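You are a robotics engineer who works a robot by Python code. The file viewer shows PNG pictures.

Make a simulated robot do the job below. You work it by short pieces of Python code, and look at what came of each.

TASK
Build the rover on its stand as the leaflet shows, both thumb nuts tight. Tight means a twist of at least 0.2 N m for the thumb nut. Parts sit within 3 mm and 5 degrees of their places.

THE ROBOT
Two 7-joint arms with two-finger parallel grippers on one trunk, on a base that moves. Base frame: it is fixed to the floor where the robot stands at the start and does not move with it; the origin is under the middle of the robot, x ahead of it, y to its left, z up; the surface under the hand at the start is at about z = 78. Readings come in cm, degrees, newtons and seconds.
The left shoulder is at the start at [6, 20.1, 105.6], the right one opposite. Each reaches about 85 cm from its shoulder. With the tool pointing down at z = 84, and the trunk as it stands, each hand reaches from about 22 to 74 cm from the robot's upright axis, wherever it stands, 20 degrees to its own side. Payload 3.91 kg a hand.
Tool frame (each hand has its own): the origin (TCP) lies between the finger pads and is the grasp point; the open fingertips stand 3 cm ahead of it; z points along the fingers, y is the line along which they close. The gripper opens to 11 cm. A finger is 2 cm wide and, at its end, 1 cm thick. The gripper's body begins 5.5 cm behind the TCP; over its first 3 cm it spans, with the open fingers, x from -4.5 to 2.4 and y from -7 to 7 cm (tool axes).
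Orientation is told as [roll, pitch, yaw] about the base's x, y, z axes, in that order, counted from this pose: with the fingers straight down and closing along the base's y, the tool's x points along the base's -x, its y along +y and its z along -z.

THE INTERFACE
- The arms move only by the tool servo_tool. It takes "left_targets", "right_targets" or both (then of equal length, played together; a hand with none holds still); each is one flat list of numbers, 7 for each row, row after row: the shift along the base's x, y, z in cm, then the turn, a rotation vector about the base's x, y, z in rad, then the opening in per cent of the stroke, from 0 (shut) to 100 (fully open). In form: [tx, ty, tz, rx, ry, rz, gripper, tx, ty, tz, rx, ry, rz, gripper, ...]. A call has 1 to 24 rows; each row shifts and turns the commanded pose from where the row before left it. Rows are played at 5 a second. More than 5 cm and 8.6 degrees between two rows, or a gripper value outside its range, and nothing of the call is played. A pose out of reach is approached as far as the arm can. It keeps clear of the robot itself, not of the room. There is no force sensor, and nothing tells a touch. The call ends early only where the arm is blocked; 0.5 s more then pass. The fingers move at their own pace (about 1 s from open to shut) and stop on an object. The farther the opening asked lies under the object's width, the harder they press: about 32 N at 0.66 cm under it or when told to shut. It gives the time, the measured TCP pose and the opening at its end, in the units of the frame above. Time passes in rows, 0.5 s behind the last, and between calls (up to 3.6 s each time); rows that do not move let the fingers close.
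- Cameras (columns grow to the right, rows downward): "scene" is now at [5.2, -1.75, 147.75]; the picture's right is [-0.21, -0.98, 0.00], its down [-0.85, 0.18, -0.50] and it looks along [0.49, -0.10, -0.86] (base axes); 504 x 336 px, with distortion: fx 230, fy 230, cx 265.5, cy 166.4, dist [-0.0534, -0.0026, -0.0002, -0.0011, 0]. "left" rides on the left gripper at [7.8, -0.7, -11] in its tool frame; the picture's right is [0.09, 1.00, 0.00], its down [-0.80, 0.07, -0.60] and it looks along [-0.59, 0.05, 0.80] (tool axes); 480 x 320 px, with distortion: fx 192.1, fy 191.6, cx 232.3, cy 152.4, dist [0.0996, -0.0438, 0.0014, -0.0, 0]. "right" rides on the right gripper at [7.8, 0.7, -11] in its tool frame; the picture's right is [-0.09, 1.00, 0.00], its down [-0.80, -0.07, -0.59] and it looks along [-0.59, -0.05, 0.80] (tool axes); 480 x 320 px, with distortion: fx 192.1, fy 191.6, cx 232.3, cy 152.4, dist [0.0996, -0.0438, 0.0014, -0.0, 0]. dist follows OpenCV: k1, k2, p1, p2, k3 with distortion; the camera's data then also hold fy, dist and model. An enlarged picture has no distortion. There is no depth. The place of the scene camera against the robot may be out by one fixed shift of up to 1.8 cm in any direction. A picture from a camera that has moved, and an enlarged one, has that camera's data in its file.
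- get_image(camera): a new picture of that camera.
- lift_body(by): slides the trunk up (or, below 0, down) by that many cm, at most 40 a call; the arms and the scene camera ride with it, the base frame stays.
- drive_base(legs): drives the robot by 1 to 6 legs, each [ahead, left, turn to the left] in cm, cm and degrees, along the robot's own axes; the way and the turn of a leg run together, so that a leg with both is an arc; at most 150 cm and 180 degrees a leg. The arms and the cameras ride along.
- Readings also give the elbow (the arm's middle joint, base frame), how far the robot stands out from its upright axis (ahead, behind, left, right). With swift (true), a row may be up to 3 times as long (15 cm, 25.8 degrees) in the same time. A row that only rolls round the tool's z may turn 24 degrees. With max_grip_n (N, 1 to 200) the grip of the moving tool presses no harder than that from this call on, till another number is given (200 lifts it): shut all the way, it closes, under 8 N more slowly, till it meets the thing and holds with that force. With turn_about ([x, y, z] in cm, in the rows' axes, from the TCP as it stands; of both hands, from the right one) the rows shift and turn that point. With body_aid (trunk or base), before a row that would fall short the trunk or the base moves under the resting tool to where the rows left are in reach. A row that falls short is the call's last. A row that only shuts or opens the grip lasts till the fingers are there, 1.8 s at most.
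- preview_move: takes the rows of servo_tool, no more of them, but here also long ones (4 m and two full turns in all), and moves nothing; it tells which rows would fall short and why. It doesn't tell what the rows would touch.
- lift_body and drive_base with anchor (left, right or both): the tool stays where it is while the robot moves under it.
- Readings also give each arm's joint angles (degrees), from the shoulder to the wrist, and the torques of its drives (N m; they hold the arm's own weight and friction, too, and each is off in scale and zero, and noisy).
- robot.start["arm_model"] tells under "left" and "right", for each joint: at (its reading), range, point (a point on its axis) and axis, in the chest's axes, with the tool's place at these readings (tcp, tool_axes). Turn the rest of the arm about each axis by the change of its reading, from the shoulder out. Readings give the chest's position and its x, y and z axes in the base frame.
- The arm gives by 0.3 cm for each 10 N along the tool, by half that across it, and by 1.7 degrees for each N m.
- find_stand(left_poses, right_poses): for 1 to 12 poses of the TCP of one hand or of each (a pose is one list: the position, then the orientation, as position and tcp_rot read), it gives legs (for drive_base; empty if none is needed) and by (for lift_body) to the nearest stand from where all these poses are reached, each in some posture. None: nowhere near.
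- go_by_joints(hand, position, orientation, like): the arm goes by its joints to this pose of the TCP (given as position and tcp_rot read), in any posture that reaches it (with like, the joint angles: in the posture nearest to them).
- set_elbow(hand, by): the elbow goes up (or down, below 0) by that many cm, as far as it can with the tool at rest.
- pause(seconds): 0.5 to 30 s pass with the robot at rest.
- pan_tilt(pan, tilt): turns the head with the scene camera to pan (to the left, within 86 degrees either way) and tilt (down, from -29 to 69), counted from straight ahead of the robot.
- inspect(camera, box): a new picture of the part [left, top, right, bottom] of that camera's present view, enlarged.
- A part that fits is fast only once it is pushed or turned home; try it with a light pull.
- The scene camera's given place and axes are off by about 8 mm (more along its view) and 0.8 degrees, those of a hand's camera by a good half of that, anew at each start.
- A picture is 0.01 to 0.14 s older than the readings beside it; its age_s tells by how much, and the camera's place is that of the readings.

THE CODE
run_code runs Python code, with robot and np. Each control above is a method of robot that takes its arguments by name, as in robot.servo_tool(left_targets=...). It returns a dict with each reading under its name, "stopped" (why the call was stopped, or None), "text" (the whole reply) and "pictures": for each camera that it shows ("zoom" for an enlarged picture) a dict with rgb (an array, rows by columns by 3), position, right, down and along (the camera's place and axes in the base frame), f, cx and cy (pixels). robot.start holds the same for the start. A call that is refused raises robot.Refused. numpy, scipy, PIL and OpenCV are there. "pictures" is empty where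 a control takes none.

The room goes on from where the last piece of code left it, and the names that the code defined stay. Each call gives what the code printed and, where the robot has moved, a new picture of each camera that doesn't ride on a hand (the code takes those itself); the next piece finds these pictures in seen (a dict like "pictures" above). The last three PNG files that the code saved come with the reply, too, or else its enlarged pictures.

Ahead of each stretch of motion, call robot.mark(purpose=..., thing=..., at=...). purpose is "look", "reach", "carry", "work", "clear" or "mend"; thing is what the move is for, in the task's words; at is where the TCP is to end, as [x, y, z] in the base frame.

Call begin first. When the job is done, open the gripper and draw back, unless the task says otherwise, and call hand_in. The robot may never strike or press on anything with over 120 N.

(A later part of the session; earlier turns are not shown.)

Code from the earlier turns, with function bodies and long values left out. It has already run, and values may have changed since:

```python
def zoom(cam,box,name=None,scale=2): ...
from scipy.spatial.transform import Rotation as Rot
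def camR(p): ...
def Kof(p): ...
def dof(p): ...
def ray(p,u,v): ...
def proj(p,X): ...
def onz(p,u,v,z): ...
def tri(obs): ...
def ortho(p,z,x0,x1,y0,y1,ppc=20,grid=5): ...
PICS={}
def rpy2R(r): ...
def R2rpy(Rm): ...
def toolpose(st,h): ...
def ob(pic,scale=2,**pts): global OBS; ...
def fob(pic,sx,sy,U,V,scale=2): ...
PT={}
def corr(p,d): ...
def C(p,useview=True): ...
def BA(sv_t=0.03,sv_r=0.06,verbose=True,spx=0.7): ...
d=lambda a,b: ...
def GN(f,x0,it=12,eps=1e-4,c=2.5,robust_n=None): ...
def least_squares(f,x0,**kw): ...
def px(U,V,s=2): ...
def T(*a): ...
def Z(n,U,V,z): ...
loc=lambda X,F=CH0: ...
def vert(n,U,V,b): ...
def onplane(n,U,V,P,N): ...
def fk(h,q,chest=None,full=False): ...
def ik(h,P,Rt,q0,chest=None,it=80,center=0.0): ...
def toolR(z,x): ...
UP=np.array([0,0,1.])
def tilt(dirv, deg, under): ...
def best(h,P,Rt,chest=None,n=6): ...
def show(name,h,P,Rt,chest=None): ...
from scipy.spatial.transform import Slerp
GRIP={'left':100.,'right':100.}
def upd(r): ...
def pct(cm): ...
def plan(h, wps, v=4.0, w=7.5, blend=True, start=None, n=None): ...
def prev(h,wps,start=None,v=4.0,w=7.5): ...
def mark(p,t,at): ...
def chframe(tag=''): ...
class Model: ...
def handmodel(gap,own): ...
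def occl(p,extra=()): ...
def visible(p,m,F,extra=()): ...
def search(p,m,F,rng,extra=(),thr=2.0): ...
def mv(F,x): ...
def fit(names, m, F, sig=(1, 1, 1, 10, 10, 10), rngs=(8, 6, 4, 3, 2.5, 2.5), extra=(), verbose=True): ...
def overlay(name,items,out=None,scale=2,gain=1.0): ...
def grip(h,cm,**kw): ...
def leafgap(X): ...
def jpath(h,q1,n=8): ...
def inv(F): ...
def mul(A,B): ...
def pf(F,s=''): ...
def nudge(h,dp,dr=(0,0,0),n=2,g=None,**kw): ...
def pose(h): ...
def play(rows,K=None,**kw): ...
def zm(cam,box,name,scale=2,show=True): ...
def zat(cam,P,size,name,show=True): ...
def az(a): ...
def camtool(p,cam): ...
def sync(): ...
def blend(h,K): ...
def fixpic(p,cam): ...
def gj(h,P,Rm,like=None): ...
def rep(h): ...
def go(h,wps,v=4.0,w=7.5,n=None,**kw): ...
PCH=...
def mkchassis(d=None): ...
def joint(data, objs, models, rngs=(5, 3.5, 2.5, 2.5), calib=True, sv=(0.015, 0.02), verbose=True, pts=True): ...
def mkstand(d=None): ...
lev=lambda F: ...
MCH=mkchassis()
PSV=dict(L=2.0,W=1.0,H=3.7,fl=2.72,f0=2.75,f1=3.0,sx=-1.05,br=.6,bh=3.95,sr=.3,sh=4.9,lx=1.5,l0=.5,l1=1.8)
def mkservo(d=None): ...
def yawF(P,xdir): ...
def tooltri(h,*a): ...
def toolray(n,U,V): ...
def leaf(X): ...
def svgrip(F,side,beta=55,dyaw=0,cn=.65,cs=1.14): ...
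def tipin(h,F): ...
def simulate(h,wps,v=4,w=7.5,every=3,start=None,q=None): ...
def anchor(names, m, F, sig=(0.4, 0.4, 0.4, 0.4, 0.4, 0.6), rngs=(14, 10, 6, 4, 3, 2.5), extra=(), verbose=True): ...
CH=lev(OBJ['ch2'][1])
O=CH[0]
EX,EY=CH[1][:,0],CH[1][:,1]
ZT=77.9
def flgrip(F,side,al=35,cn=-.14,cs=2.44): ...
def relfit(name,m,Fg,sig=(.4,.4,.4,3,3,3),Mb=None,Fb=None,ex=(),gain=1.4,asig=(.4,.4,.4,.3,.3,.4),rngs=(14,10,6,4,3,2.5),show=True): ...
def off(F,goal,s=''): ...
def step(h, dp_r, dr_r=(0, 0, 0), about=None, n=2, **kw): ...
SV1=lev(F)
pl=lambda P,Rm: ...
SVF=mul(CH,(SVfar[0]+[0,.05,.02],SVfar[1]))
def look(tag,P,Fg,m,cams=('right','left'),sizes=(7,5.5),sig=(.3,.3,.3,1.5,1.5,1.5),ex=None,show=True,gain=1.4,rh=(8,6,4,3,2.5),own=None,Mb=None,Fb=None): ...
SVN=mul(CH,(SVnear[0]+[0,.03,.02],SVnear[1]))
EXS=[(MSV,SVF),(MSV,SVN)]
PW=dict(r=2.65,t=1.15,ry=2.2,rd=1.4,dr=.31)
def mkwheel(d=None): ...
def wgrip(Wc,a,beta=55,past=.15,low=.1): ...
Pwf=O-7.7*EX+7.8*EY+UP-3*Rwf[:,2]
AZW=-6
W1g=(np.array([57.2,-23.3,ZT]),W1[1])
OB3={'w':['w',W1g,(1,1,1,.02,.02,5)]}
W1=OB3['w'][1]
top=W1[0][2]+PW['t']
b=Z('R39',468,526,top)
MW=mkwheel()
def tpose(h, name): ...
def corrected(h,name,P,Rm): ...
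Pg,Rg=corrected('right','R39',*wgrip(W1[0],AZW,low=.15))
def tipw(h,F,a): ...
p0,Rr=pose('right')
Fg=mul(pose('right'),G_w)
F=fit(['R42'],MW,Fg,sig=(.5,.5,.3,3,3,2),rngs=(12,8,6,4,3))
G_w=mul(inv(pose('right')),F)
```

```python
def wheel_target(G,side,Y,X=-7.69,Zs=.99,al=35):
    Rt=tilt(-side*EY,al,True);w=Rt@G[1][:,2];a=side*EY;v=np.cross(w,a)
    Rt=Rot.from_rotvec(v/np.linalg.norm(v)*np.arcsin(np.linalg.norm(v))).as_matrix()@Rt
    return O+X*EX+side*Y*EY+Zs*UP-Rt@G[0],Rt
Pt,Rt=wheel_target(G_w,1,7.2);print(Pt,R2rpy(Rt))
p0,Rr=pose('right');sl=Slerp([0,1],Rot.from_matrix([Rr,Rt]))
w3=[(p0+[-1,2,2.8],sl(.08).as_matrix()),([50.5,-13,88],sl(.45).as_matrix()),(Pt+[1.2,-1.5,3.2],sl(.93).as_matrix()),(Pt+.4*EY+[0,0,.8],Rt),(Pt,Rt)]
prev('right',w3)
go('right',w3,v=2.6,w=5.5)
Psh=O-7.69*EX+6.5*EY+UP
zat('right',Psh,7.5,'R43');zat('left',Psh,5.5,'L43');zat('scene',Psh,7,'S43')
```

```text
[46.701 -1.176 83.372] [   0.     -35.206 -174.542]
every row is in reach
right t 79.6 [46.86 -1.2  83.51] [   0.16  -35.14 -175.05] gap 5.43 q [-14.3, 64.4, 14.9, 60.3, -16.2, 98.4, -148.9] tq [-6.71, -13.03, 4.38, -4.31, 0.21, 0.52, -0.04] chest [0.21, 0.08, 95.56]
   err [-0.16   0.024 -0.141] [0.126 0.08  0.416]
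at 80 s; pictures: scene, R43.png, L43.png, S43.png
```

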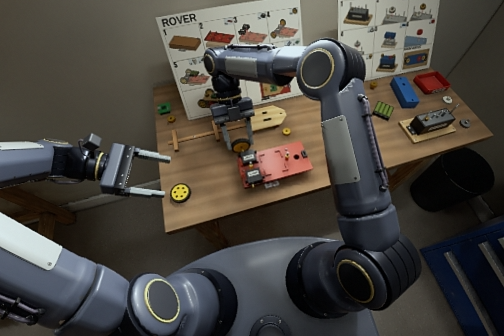

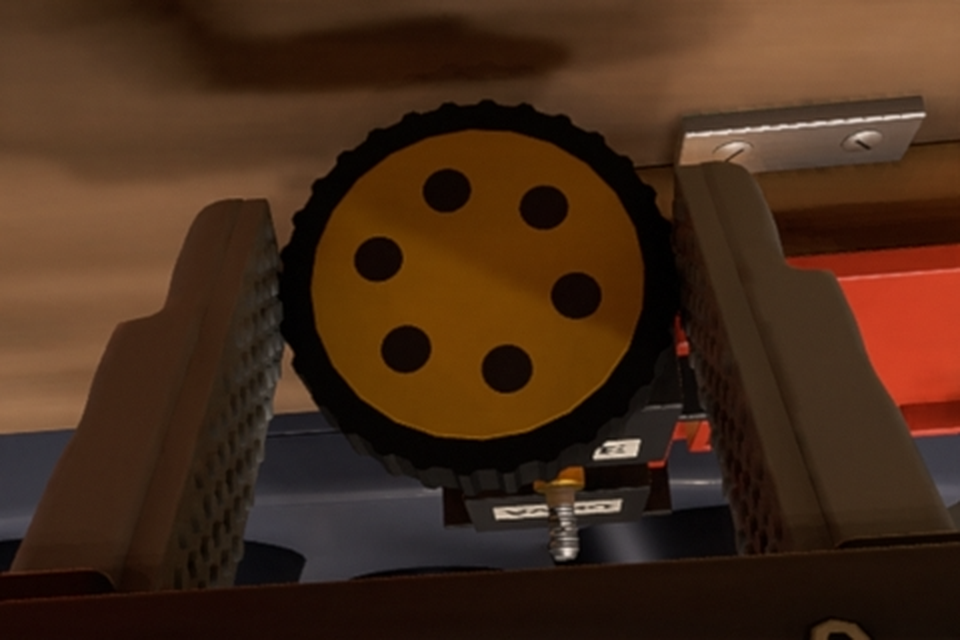

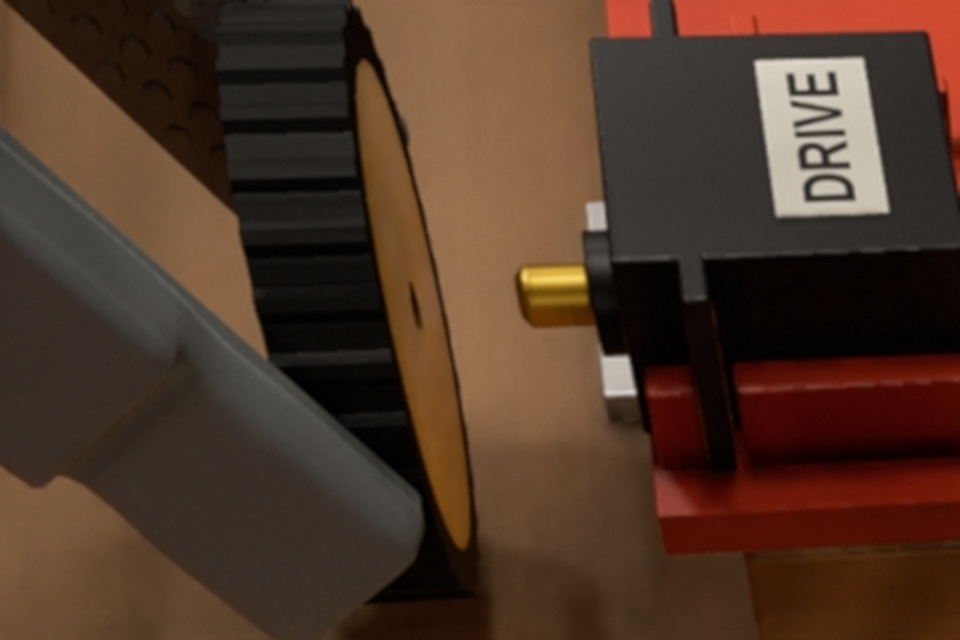

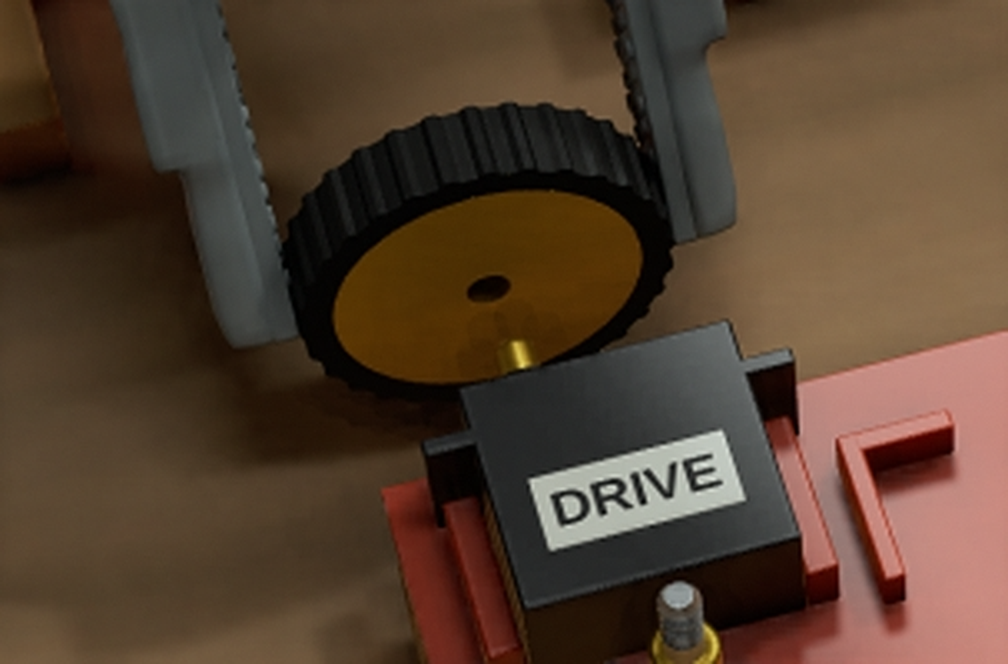

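```python
def merge(items):
    M=Model()
    for m,F in items:
        t,Rm=F;Rm=np.round(Rm)
        M.P+=[t+Rm@p for p in m.P];M.T+=[Rm@x for x in m.T]
        for lo,hi in m.boxes: a,b=t+Rm@lo,t+Rm@hi;M.boxes.append((np.minimum(a,b),np.maximum(a,b)))
        for src,dst in((m.cyls,M.cyls),(m.sil,M.sil)):
            for c,r,a0,a1,ax in src:
                e=Rm[:,ax];k=int(np.argmax(np.abs(e)));c0=c.copy();c0[ax]=0;cc=t+Rm@c0;b0,b1=cc[k]+e[k]*a0,cc[k]+e[k]*a1;dst.append((cc,r,min(b0,b1),max(b0,b1),k))
    return M
I3=(np.zeros(3),np.eye(3))
for n in['L39','S39']: anchor([n],MCH,CH,sig=(.3,.3,.3,.2,.2,.3) if n[0]!='S' else (.3,.3,.1,.03,.03,.1),extra=EXS,rngs=(12,8,6,4,3,2.5))
OB4={'ch':['ch',CH,(.001,)*6],'f':['sv',SVF,(.1,.05,.1,.1,1,.1)],'n':['sv',SVN,(.1,.05,.1,.1,1,.1)]}
joint([(n,o) for n in['L39','S39'] for o in OB4],OB4,{'ch':[mkchassis,PCH,{}],'sv':[mkservo,PSV,{k:.05 for k in('l0','l1','sh','sx','lx','bh','H','W')}]},rngs=(4,3,2.5),calib=False,sv=(.3,.2))
MSV=mkservo();SVF,SVN=OB4['f'][1],OB4['n'][1];rf,rn=mul(inv(CH),SVF),mul(inv(CH),SVN);pf(rf);pf(rn)
print('shaft tips',rf[0]+rf[1]@[PSV['sx'],0,PSV['sh']],rn[0]+rn[1]@[PSV['sx'],0,PSV['sh']])
MA=merge([(MCH,I3),(MSV,rf),(MSV,rn)])
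def mkwheel(d=None):
    g=type('o',(),d or PW);m=Model();m.step=.1
    m.cyls.append((np.zeros(3),g.r-.03,0,g.t,2));m.circ([0,0,g.t],g.ry,n=120);m.circ([0,0,0],g.ry,n=120);m.circ([0,0,0],.33,n=40)
    for k in range(6): m.circ([g.rd*np.cos(k*np.pi/3),g.rd*np.sin(k*np.pi/3),g.t],g.dr,n=20)
    return m
MW=mkwheel()
Fg=mul(pose('right'),G_w)
F=fit(['R43'],MW,Fg,sig=(.3,.3,.3,3,3,2),rngs=(8,6,4,3));pf(mul(inv(pose('right')),F),'in tool')
def woff(F,side):
    r=rf if side>0 else rn;tip=r[0]+r[1]@[PSV['sx'],0,PSV['sh']];G=mul(inv(CH),F);dp=G[0]-tip;dr=np.degrees(np.cross([0,side,0],G[1][:,2]));print('bore - tip',dp.round(3),'tilt',dr.round(2));return dp,dr
woff(F,1)
F=look('44',Psh,F,MW,cams=('left','scene'),sizes=(6,7.5),ex=[],Mb=MA,rh=(12,8,6,4,3,2.5),sig=(.3,.3,.3,1,1,.1));dp,dr=woff(F,1)
```

```text
fit ['L39'] n 510 med px 0.25 moved [ 0.12  -0.141  0.047 -0.107  0.098 -0.193] sd [0.029 0.006 0.018 0.064 0.1   0.046]
fit ['S39'] n 1226 med px 0.35 moved [-0.004 -0.019  0.016  0.002 -0.001 -0.049] sd [0.004 0.013 0.024 0.029 0.029 0.031]
   left 39 ch 598 med px 0.31 [ 0.019  0.186  0.074  0.12  -0.178 -0.096]
   left 39 f 498 med px 0.50 [ 0.019  0.186  0.074  0.12  -0.178 -0.096]
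   left 39 n 533 med px 0.45 [ 0.019  0.186  0.074  0.12  -0.178 -0.096]
   scene 39 ch 1225 med px 0.36 [-0.026 -0.011  0.017 -0.008  0.022 -0.09 ]
   scene 39 f 562 med px 0.40 [-0.026 -0.011  0.017 -0.008  0.022 -0.09 ]
   scene 39 n 569 med px 0.36 [-0.026 -0.011  0.017 -0.008  0.022 -0.09 ]
ch [37.764 -9.76  80.719] [  0.     0.   -84.39]
f [38.388 -3.006 81.745] [-90.06  -0.01 -84.29]
n [35.938 -3.164 81.743] [ 90.    -0.01 -84.31]
ch {}
sv {'l0': 0.764, 'l1': 2.001, 'sh': 4.891, 'sx': -0.992, 'lx': 1.412, 'bh': 4.075, 'H': 3.765, 'W': 0.979}
 [-6.66   1.281  1.026] [-90.06  -0.01   0.1 ]
 [-6.743 -1.172  1.024] [90.   -0.01  0.09]
shaft tips [-7.661  6.17   1.021] [-7.727 -6.065  1.025]
fit ['R43'] n 240 med px 0.17 moved [-0.005 -0.002  0.038 -0.036  0.054 -0.14 ] sd [0.023 0.011 0.036 0.524 0.523 0.251]
in tool [-1.083 -0.011  2.794] [-160.92  -52.46  -23.81]
bore - tip [-0.001  1.227  0.111] tilt [ 0.02  0.   -0.37]
   left view corr [ 0.053  0.229  0.193  0.263 -0.33  -0.074]
   scene view corr [ 0.055  0.025 -0.028  0.019 -0.04  -0.076]
fit ['L44', 'S44'] n 313 med px 0.35 moved [ 0.197  0.032 -0.144  0.443  0.153  0.   ] sd [0.008 0.007 0.004 0.12  0.114 0.1  ]
bore - tip [-0.081  1.084 -0.072] tilt [-0.23  0.   -0.76]
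at 80 s; pictures: L44.png, S44.png
```

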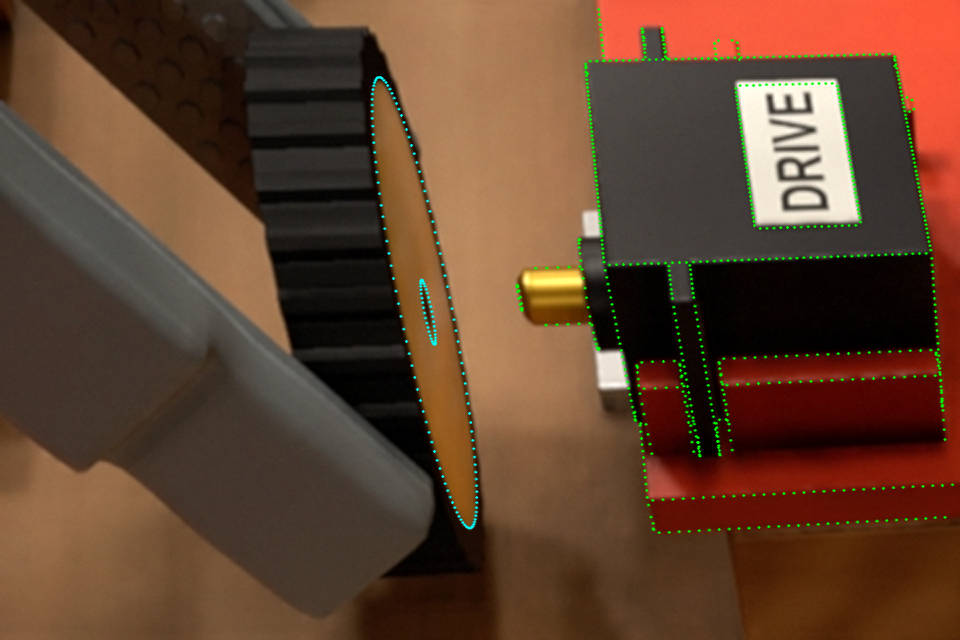

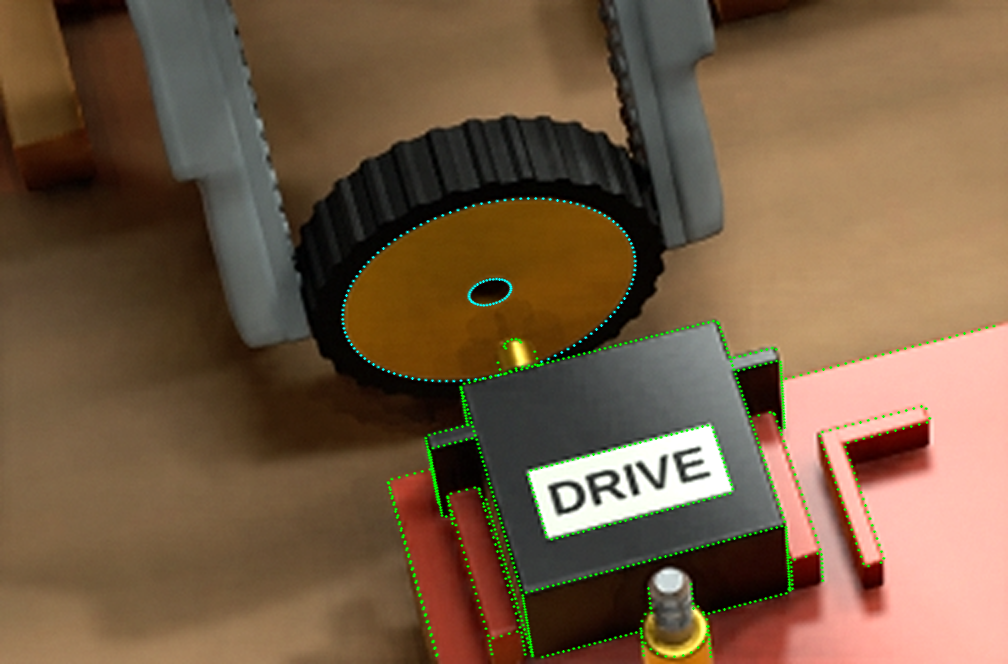

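```python
D=step('right',[-dp[0],.25-dp[1],-dp[2]],[-dr[0],0,-dr[2]],about=F[0],n=3)
F=look('45',Psh,mul(D,F),MW,cams=('left','scene'),sizes=(6,7.5),ex=[],Mb=MA,rh=(12,8,6,4,3,2.5),sig=(.3,.3,.3,1,1,.1));dp,dr=woff(F,1)
```

```text
right t 80.4 [45.92 -1.24 83.2 ] [   0.24  -35.24 -174.14] gap 5.43 q [-14.2, 63.4, 15.1, 62.9, -16.6, 97.3, -149.1] tq [-7.65, -12.92, 4.47, -4.39, 0.18, 0.7, -0.11] chest [0.22, 0.08, 95.56]
   asked [ 0.046 -0.84   0.083] moved [-0.053 -0.937 -0.308] [-0.103 -0.064  0.96 ]
   left view corr [ 0.055  0.234  0.185  0.26  -0.325 -0.071]
   scene view corr [ 0.04   0.038 -0.032  0.019 -0.028 -0.05 ]
fit ['L45', 'S45'] n 278 med px 0.35 moved [-0.191 -0.188  0.107  0.291 -0.17  -0.   ] sd [0.009 0.008 0.004 0.116 0.121 0.1  ]
bore - tip [ 0.141  0.251 -0.237] tilt [-0.24  0.   -0.12]
at 80 s; pictures: scene, L45.png, S45.png
```

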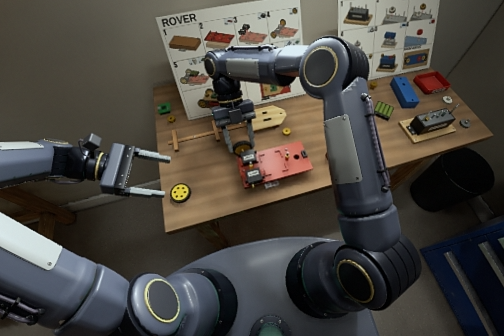

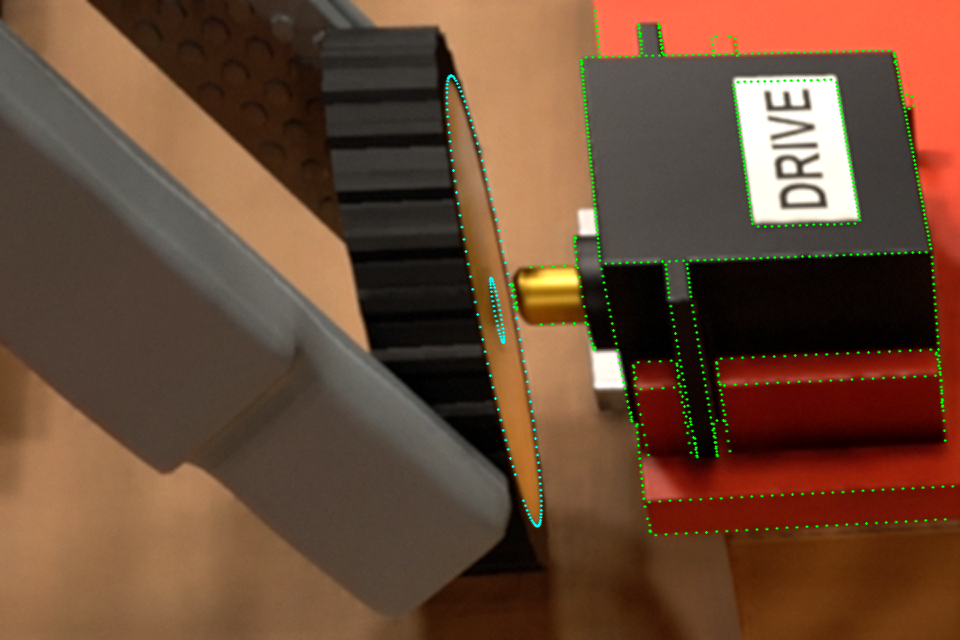

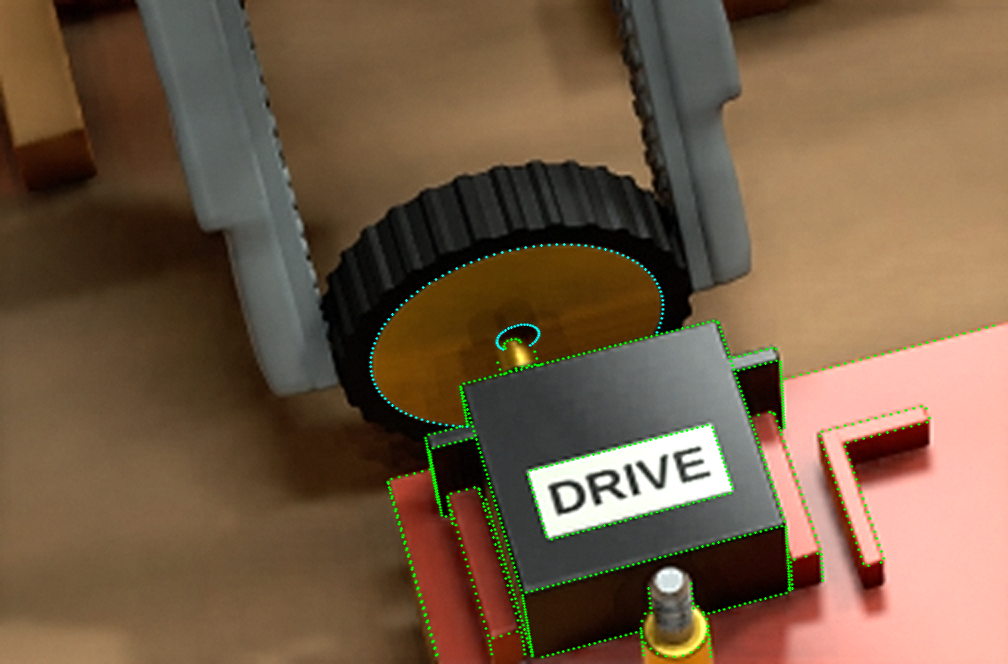

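```python
D=step('right',[-dp[0],-.03,-dp[2]],n=1)
F=look('46',Psh,mul(D,F),MW,cams=('left','scene'),sizes=(6,7.5),ex=[],Mb=MA,rh=(12,8,6,4,3,2.5),sig=(.3,.3,.3,1,1,.1));dp,dr=woff(F,1)
```

```text
right t 81.0 [45.98 -1.02 83.61] [   0.31  -35.12 -174.07] gap 5.43 q [-14.5, 63.3, 15.2, 62.8, -16.4, 97.5, -148.8] tq [-7.1, -12.77, 4.27, -4.09, 0.27, 0.64, -0.04] chest [0.22, 0.09, 95.56]
   asked [-0.141 -0.03   0.237] moved [-0.215  0.083  0.402] [ 0.125 -0.057  0.109]
   left view corr [ 0.054  0.231  0.216  0.286 -0.332 -0.066]
   scene view corr [ 0.031  0.037 -0.033  0.02  -0.017 -0.032]
fit ['L46', 'S46'] n 281 med px 1.13 moved [ 0.342 -0.039  0.034 -4.871 -1.208 -0.   ] sd [0.013 0.01  0.004 0.134 0.14  0.1  ]
bore - tip [-0.113  0.372 -0.182] tilt [ 2.23 -0.    4.41]
at 81 s; pictures: scene, L46.png, S46.png
```

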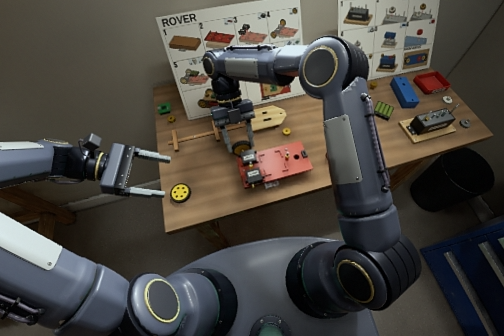

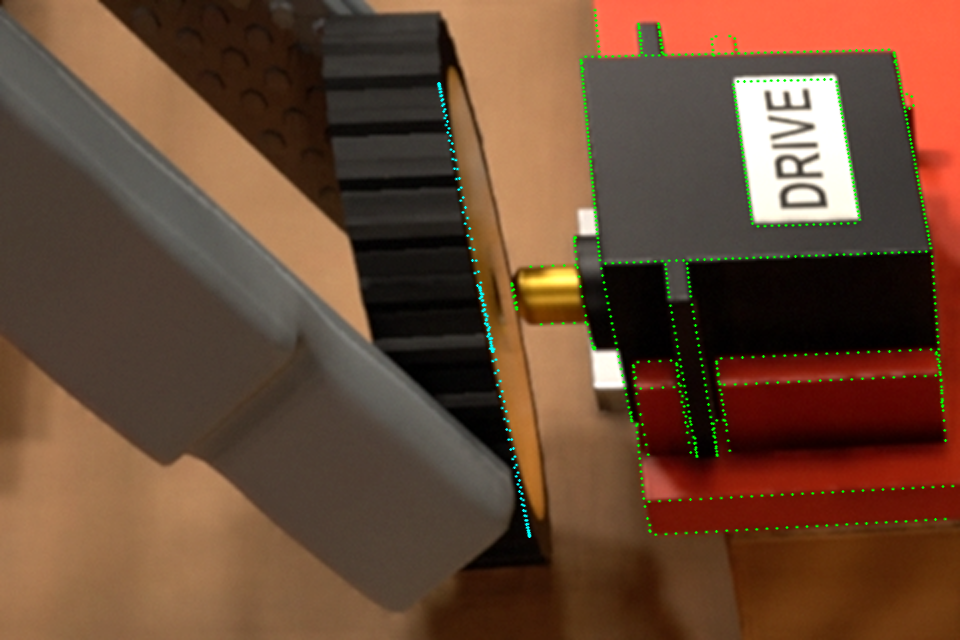

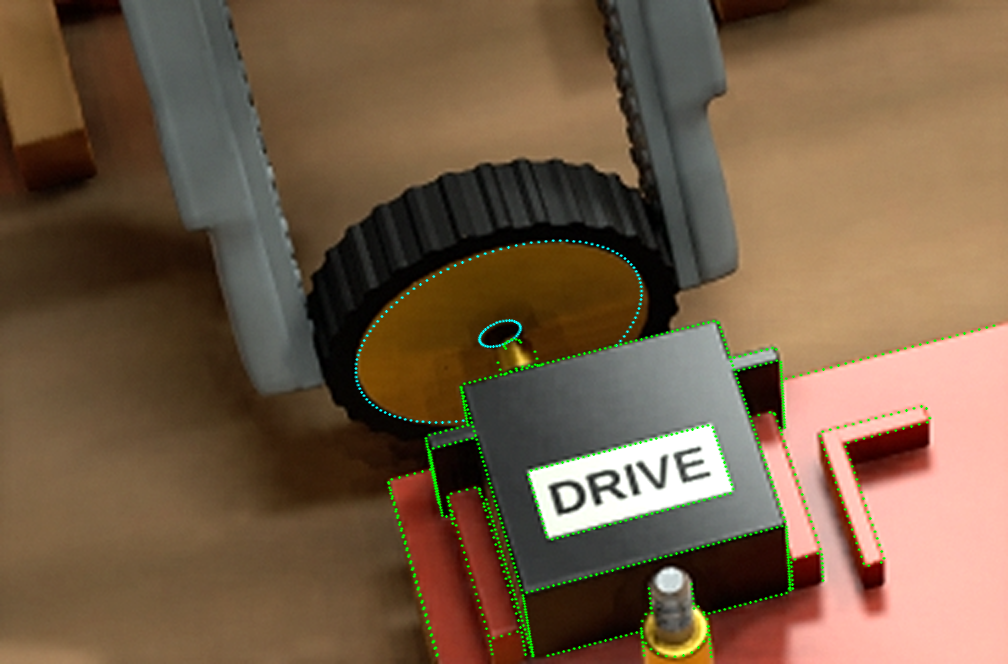

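```python
tipf=rf[0]+rf[1]@[PSV['sx'],0,PSV['sh']]
Rw_=pose('right')[1]@G_w[1]
def multi(names,m,F0_,starts,sig,extra,rngs=(5,4,3,2.5)):
    bestv=None
    for s in starts:
        F=fit(names,m,(F0_[0]+CH[1]@np.array(s,float),F0_[1]),sig=sig,rngs=rngs,extra=extra,verbose=False);sc=0
        for n in names:
            P,uv,nn,w=search(PICS[n],m,F,2.5,extra)
            if len(P): e=((proj(C(n),F[0]+P@F[1].T)-uv)*nn).sum(1);sc+=(w*np.exp(-(e/.7)**2)).sum()
        if bestv is None or sc>bestv[0]: bestv=(sc,F)
    print('best score',round(bestv[0],1));return bestv[1]
F0_=(O+CH[1]@(tipf+[-.05,.27,.05]),Rw_)
F=multi(['L46','S46'],MW,F0_,[(0,0,0),(0,0,.1),(0,0,-.1),(-.08,0,0),(0,.07,0)],(.3,.3,.3,.15,.15,.1),[(MA,CH)]);dp,dr=woff(F,1)
overlay('L46',[(MW,F),(MA,CH)],gain=1.4);overlay('S46',[(MW,F),(MA,CH)],gain=1.4)
```

```text
best score 218.3
bore - tip [-0.086  0.188 -0.   ] tilt [-0.05  0.    0.67]
at 81 s; pictures: L46.png, S46.png
```

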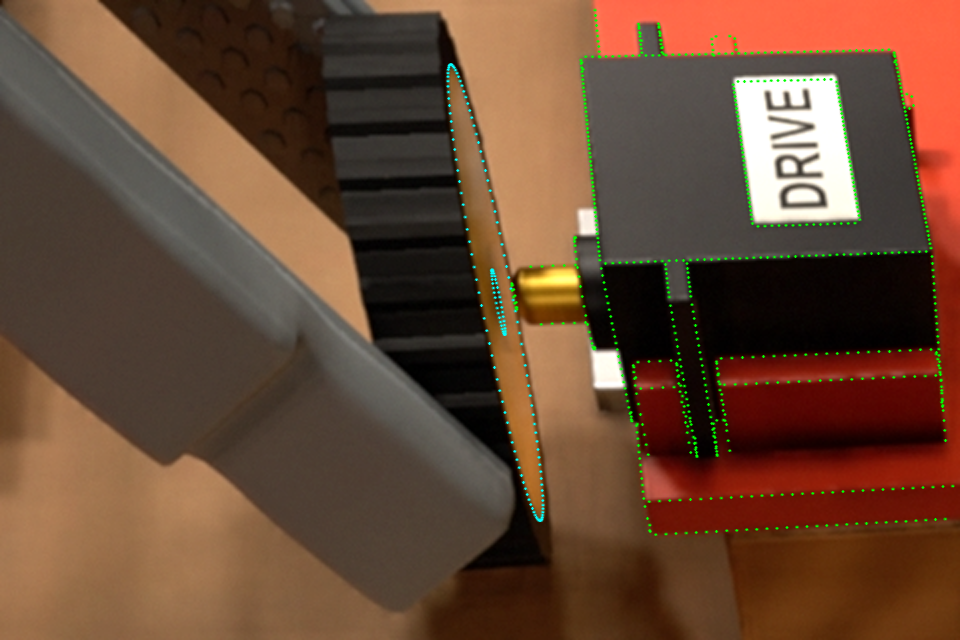

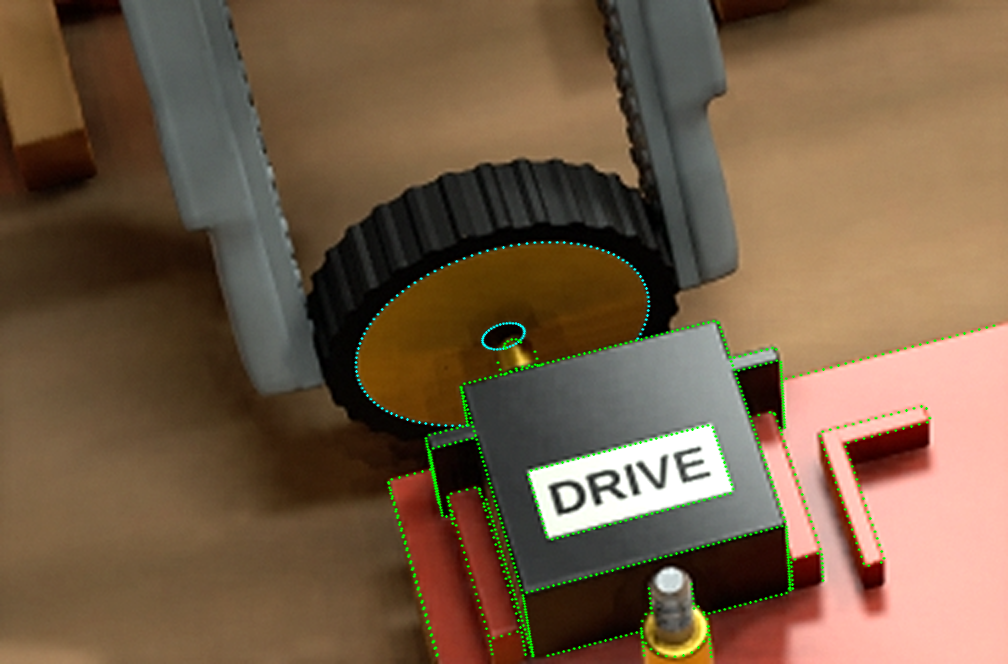

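```python
mark('work','far wheel',pose('right')[0]-1.1*EY)
D=step('right',[.05,-.55,.05],n=3)
def wlook(tag,h,G,Fg,side,cams,sizes):
    names=[];Ps=O-7.69*EX+side*6.3*EY+UP
    for c,s in zip(cams,sizes):
        n=c[0].upper()+tag;zat(c,Ps,s,n,show=False);names.append(n)
        anchor([n],MA,CH,sig=(.3,.3,.3,.2,.2,.3) if c!='scene' else (.2,.2,.03,.03,.03,.1),extra=[(MW,Fg)],rngs=(16,12,8,6,4,3,2.5) if c!='scene' else (5,4,3,2.5),verbose=False)
    F=multi(names,MW,(Fg[0],pose(h)[1]@G[1]),[(0,0,0),(0,0,.12),(0,0,-.12),(-.1,0,0),(.1,0,0),(0,.1,0),(0,-.1,0),(0,.2,0),(0,-.2,0)],(.3,.3,.3,.4,.4,.1),[(MA,CH)])
    for n in names: overlay(n,[(MW,F),(MA,CH)],gain=1.4)
    return F
F=wlook('47','right',G_w,mul(D,F),1,('left','scene'),(6,7.5));dp,dr=woff(F,1)
```

```text
right t 81.8 [45.62 -1.12 83.71] [   0.2   -35.15 -174.02] gap 5.43 q [-14.4, 62.5, 15.3, 64.2, -16.3, 97.0, -148.5] tq [-7.52, -12.75, 4.76, -3.92, 0.34, 0.64, -0.01] chest [0.22, 0.08, 95.56]
   asked [ 0.05 -0.55  0.05] moved [ 0.063 -0.372  0.109] [-0.036  0.094 -0.016]
best score 193.5
bore - tip [-0.011 -0.077  0.105] tilt [-0.31  0.    0.81]
at 82 s; pictures: scene, L47.png, S47.png
```

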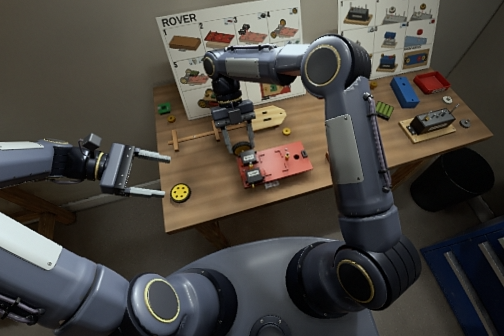

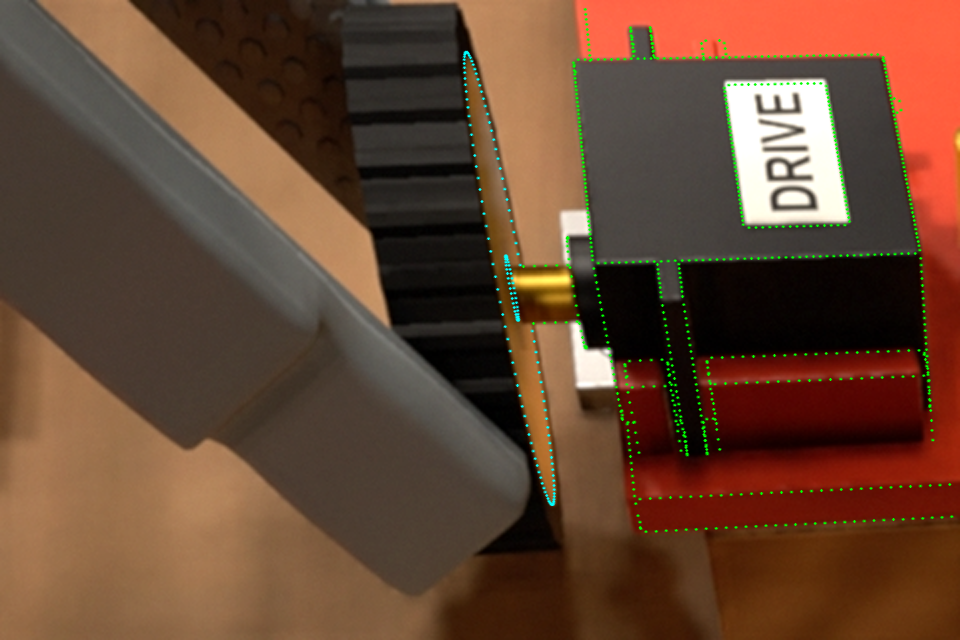

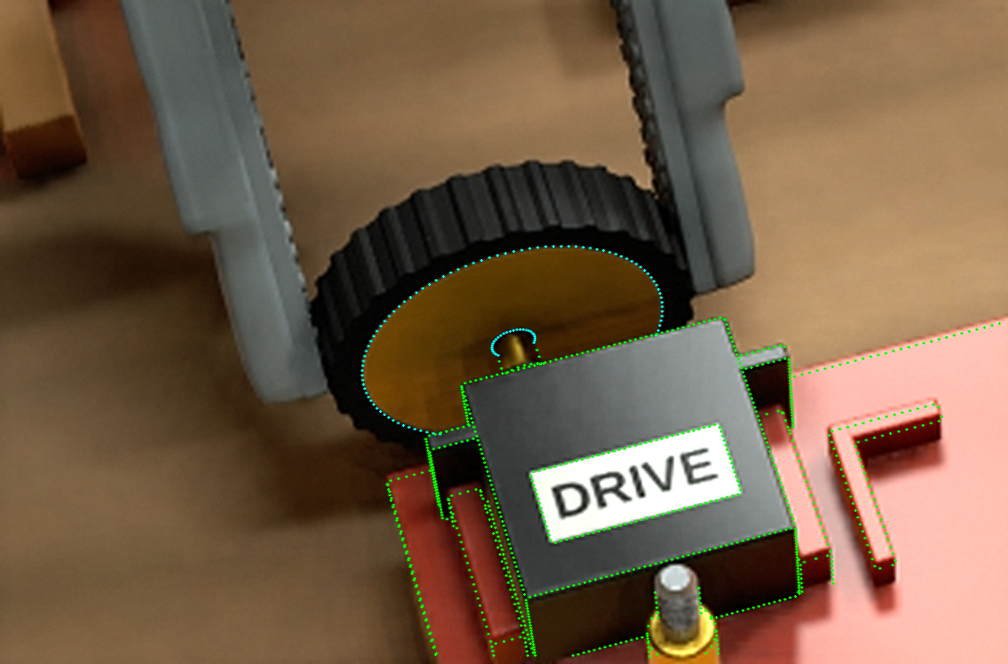

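```python
p0=pose('right')
play({'right':np.array([np.r_[-UP*.13,0,0,0,0],np.r_[-EY*.12,0,0,0,0],np.r_[-EY*.25,0,0,0,0]])});rep('right');D=mul(pose('right'),inv(p0));print(CH[1].T@(pose('right')[0]-p0[0]))
F=wlook('48','right',G_w,mul(D,F),1,('left','scene'),(6,7.5));dp,dr=woff(F,1)
```

```text
right t 82.9 [45.17 -1.22 83.69] [   0.4   -35.23 -174.16] gap 5.43 q [-14.3, 62.1, 15.4, 65.4, -16.2, 96.3, -148.2] tq [-7.14, -12.59, 4.54, -4.29, 0.28, 0.68, -0.04] chest [0.22, 0.08, 95.56]
[ 0.062 -0.463 -0.024]
best score 177.8
bore - tip [ 0.008 -0.492  0.097] tilt [-0.41  0.    0.2 ]
at 83 s; pictures: scene, L48.png, S48.png
```

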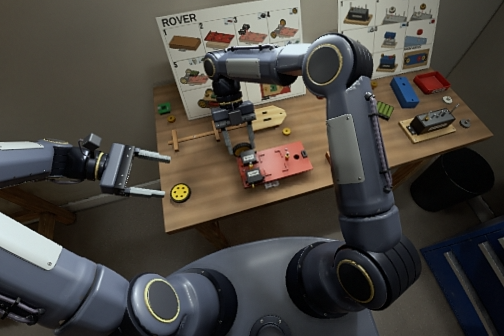

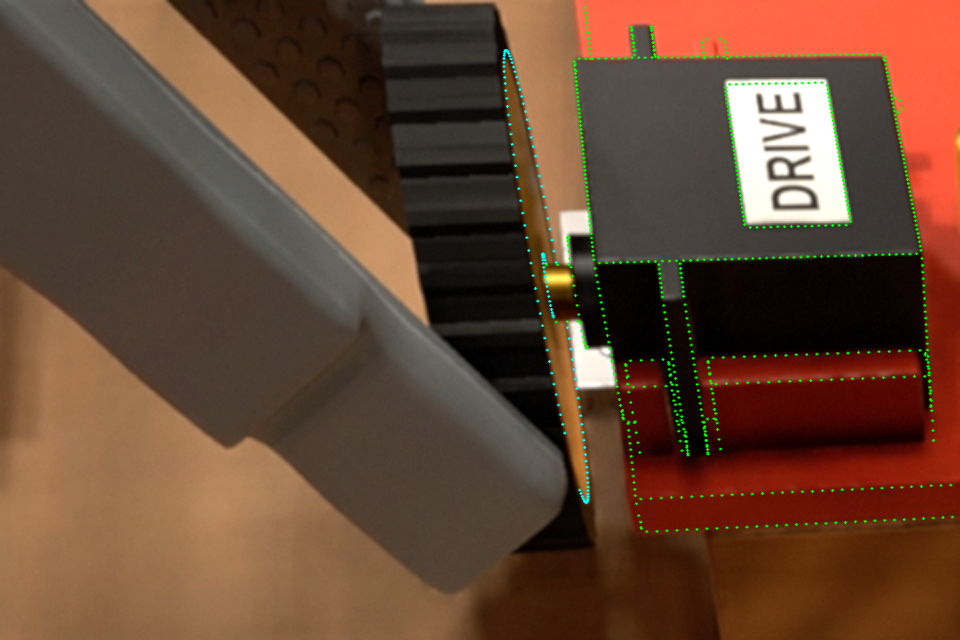

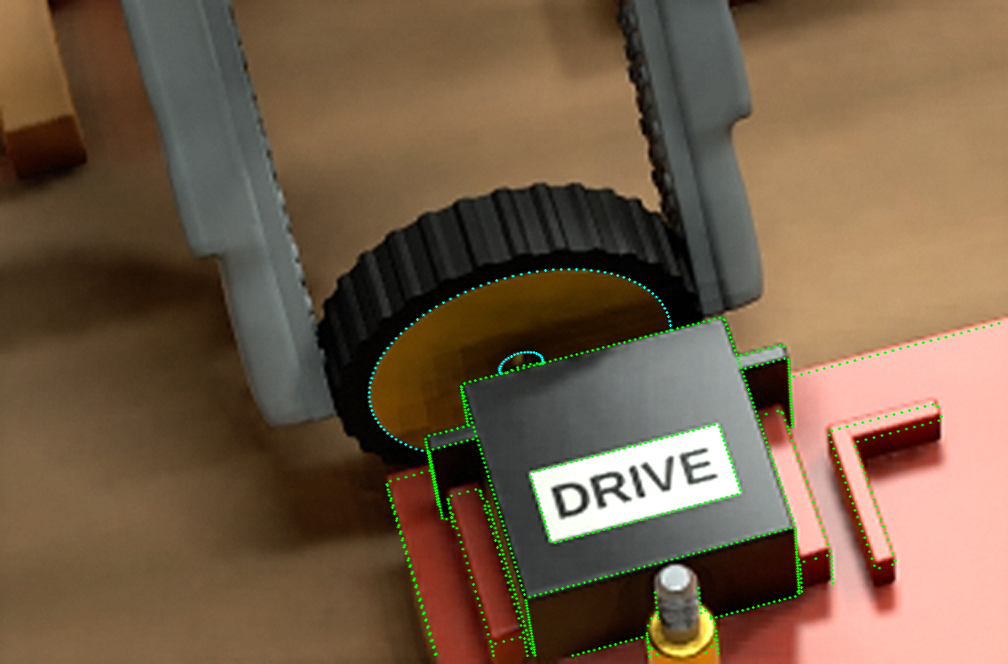

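```python
D=step('right',[0,-.55,-.04],n=3)
F=wlook('49','right',G_w,mul(D,F),1,('left','scene'),(6,7.5));dp,dr=woff(F,1)
Fg=mul(pose('right'),G_w);zat('right',Fg[0],7,'R49',show=False);pf(mul(inv(pose('right')),fit(['R49'],MW,Fg,sig=(.3,.3,.3,3,3,2),rngs=(8,6,4,3))),'in tool')
```

```text
right t 83.9 [44.76 -1.21 83.59] [   0.28  -34.96 -174.22] gap 5.43 q [-14.2, 61.3, 15.5, 67.0, -16.2, 95.2, -147.8] tq [-7.4, -11.15, 5.03, -3.2, 0.5, 0.95, -0.12] chest [0.25, 0.08, 95.56]
   asked [ 0.   -0.55 -0.04] moved [-0.047 -0.398 -0.099] [ 0.271  0.1   -0.125]
best score 92.0
bore - tip [-0.022 -0.852  0.109] tilt [ 0.51 -0.    0.03]
fit ['R49'] n 240 med px 0.16 moved [-0.004 -0.     0.039 -0.079  0.013 -0.167] sd [0.023 0.01  0.035 0.515 0.515 0.247]
in tool [-1.082 -0.013  2.793] [-161.02  -52.43  -23.75]
at 84 s; pictures: scene, L49.png, S49.png
```

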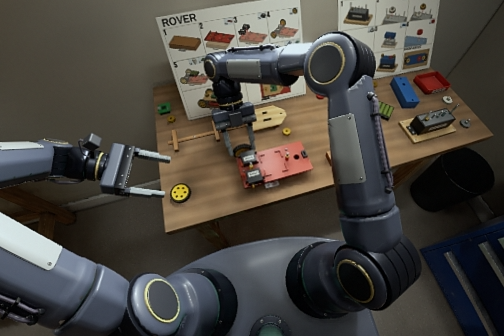

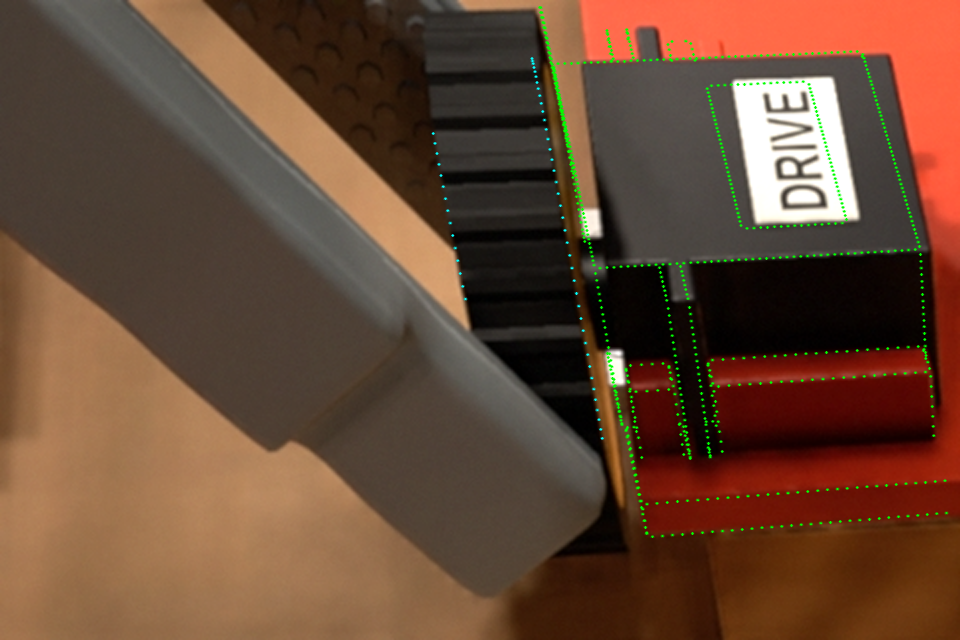

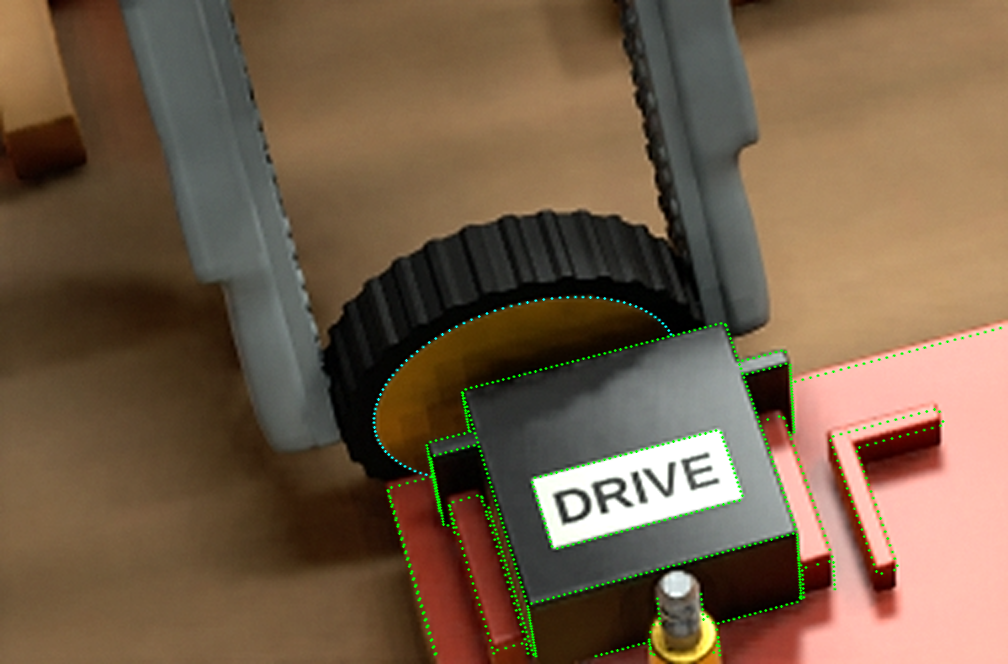

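```python
D=step('right',[0,-.32,0],n=2)
zat('left',Psh,6,'L50')
D=step('right',[0,.75,0],n=3)
zat('left',Psh,6,'L51')
```

```text
right t 84.6 [44.73 -1.3  83.69] [   0.39  -34.62 -174.39] gap 5.43 q [-14.2, 61.0, 15.6, 67.5, -16.2, 94.8, -147.5] tq [-8.29, -10.7, 5.76, -0.38, 1.01, 2.19, -0.07] chest [0.27, 0.09, 95.57]
   asked [-0.   -0.32  0.  ] moved [ 0.078 -0.041  0.094] [ 0.34  -0.096 -0.103]
!! deviation right [-0.717  0.154 -0.035]
right t 85.4 [44.91 -1.12 83.58] [   0.31  -35.37 -174.09] gap 5.43 q [-14.3, 61.9, 15.6, 66.0, -16.2, 96.0, -148.0] tq [-6.82, -12.31, 4.2, -4.69, 0.25, 0.67, -0.06] chest [0.17, 0.2, 95.67]
   asked [0.   0.75 0.  ] moved [-0.155  0.199 -0.103] [-0.752  0.069  0.254]
at 85 s; pictures: scene, L50.png, L51.png
```

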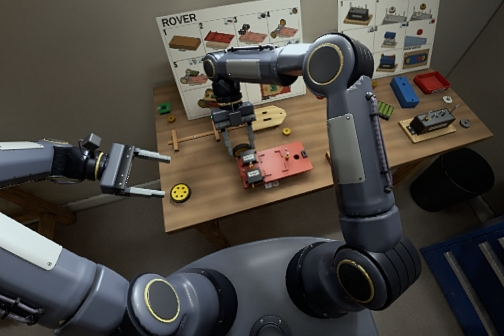

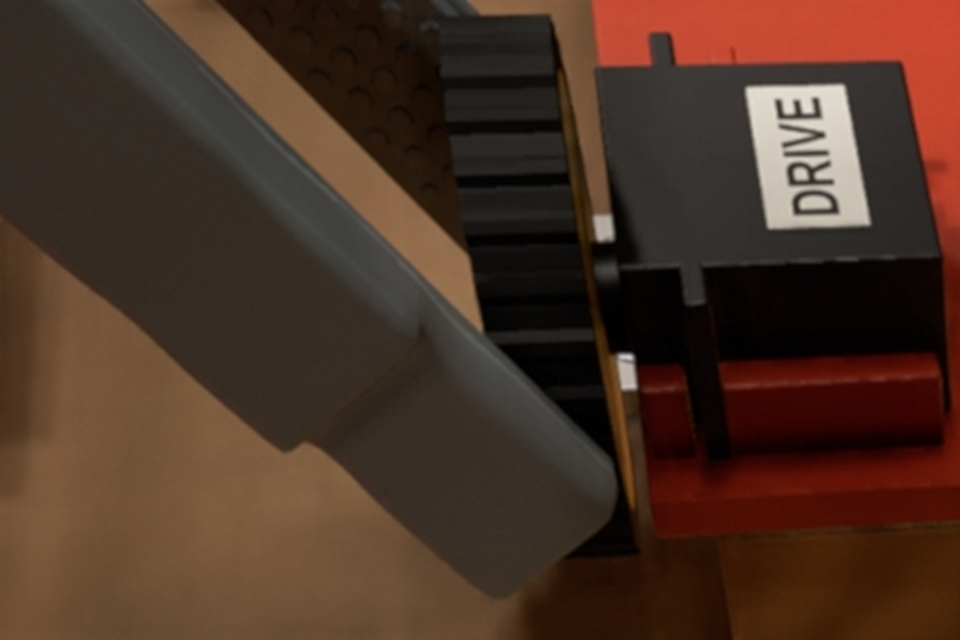

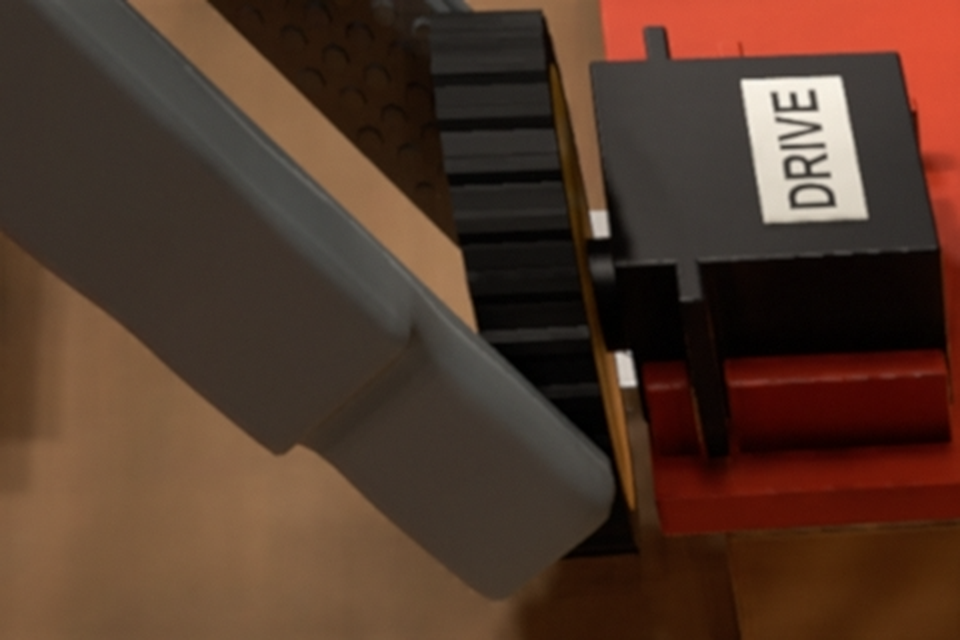

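```python
p0,Rr=pose('right');Pw=np.array([38,-25,91.]);Rw=tilt(az(100),30,True)
wps=[(p0-2*Rr[:,2]+.6*EY+[0,0,1],None,6.6),(p0+[2.5,-2,7],None),([44,-15,94],rpy2R([0,-28,145])),(Pw,Rw,6.6)]
simulate('right',wps);prev('right',wps)
mark('clear','far wheel',Pw)
grip('right',6.6)
go('right',wps,v=3.8,w=7.5)
zat('left',O-6.7*EX+UP,10,'L52');zat('right',O-7*EX-4*EY+UP,8,'R52')
c=Z('S18',464,326,ZT+1.2);dd_=Z('S18',550,324,ZT+1.2)-c
W2=yawF([c[0],c[1],ZT],dd_);zat('scene',c,5,'S52',show=False)
W2=fit(['S52'],MW,W2,sig=(.5,.5,.01,.02,.02,5),rngs=(12,8,5,3));pf(W2);overlay('S52',[(MW,W2)])
```

```text
0 [45.8 -1.  84.9] [ -14.   63.   16.   62.  -16.   99. -149.] e 0.0 elbow [ 35. -18. 113.] minz 81.8 leaf 5.5
3 [46.8 -5.3 91.2] [ -11.   54.   16.   62.  -14.  104. -145.] e 0.0 elbow [ 33. -22. 116.] minz 88.1 leaf 8.3
6 [ 45.  -11.5  93. ] [  -2.   40.   14.   77.   -9.   93. -135.] e 0.0 elbow [ 28. -28. 120.] minz 89.8 leaf 12.5
9 [ 42.8 -17.   93.4] [   6.   28.   11.   88.   -3.   84. -126.] e 0.0 elbow [ 22. -32. 123.] minz 90.3 leaf 17.4
12 [ 39.9 -21.8  92. ] [  14.   19.    7.  100.    3.   74. -121.] e 0.0 elbow [ 17. -33. 125.] minz 88.8 leaf 22.4
15 [ 38. -25.  91.] [  20.   14.    4.  106.    8.   68. -118.] e 0.0 elbow [ 14. -34. 126.] minz 87.9 leaf 24.5
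every row is in reach
right t 86.2 [45.01 -1.16 83.43] [   0.4   -35.33 -174.22] gap 6.59 q [-14.2, 62.1, 15.5, 65.7, -16.2, 96.1, -148.0] tq [-7.19, -12.21, 4.52, -4.05, 0.22, 0.56, -0.08] chest [0.18, 0.2, 95.67]
right t 90.3 [ 38.13 -25.13  91.18] [ -0.16 -29.55 100.23] gap 6.59 q [16.4, 12.7, 0.8, 106.2, 7.9, 68.4, -118.3] tq [-3.79, -6.85, 3.03, -4.83, 0.3, 0.3, -0.05] chest [0.18, -0.07, 95.59]
   err [-0.132  0.128 -0.179] [ 0.418  0.219 -0.149]
fit ['S52'] n 240 med px 0.35 moved [ 0.017 -0.012 -0.001 -0.001 -0.001 -0.586] sd [0.006 0.006 0.01  0.02  0.02  0.248]
 [34.685 17.352 77.899] [  -0.     -0.   -100.63]
at 90 s; pictures: scene, L52.png, R52.png, S52.png
```

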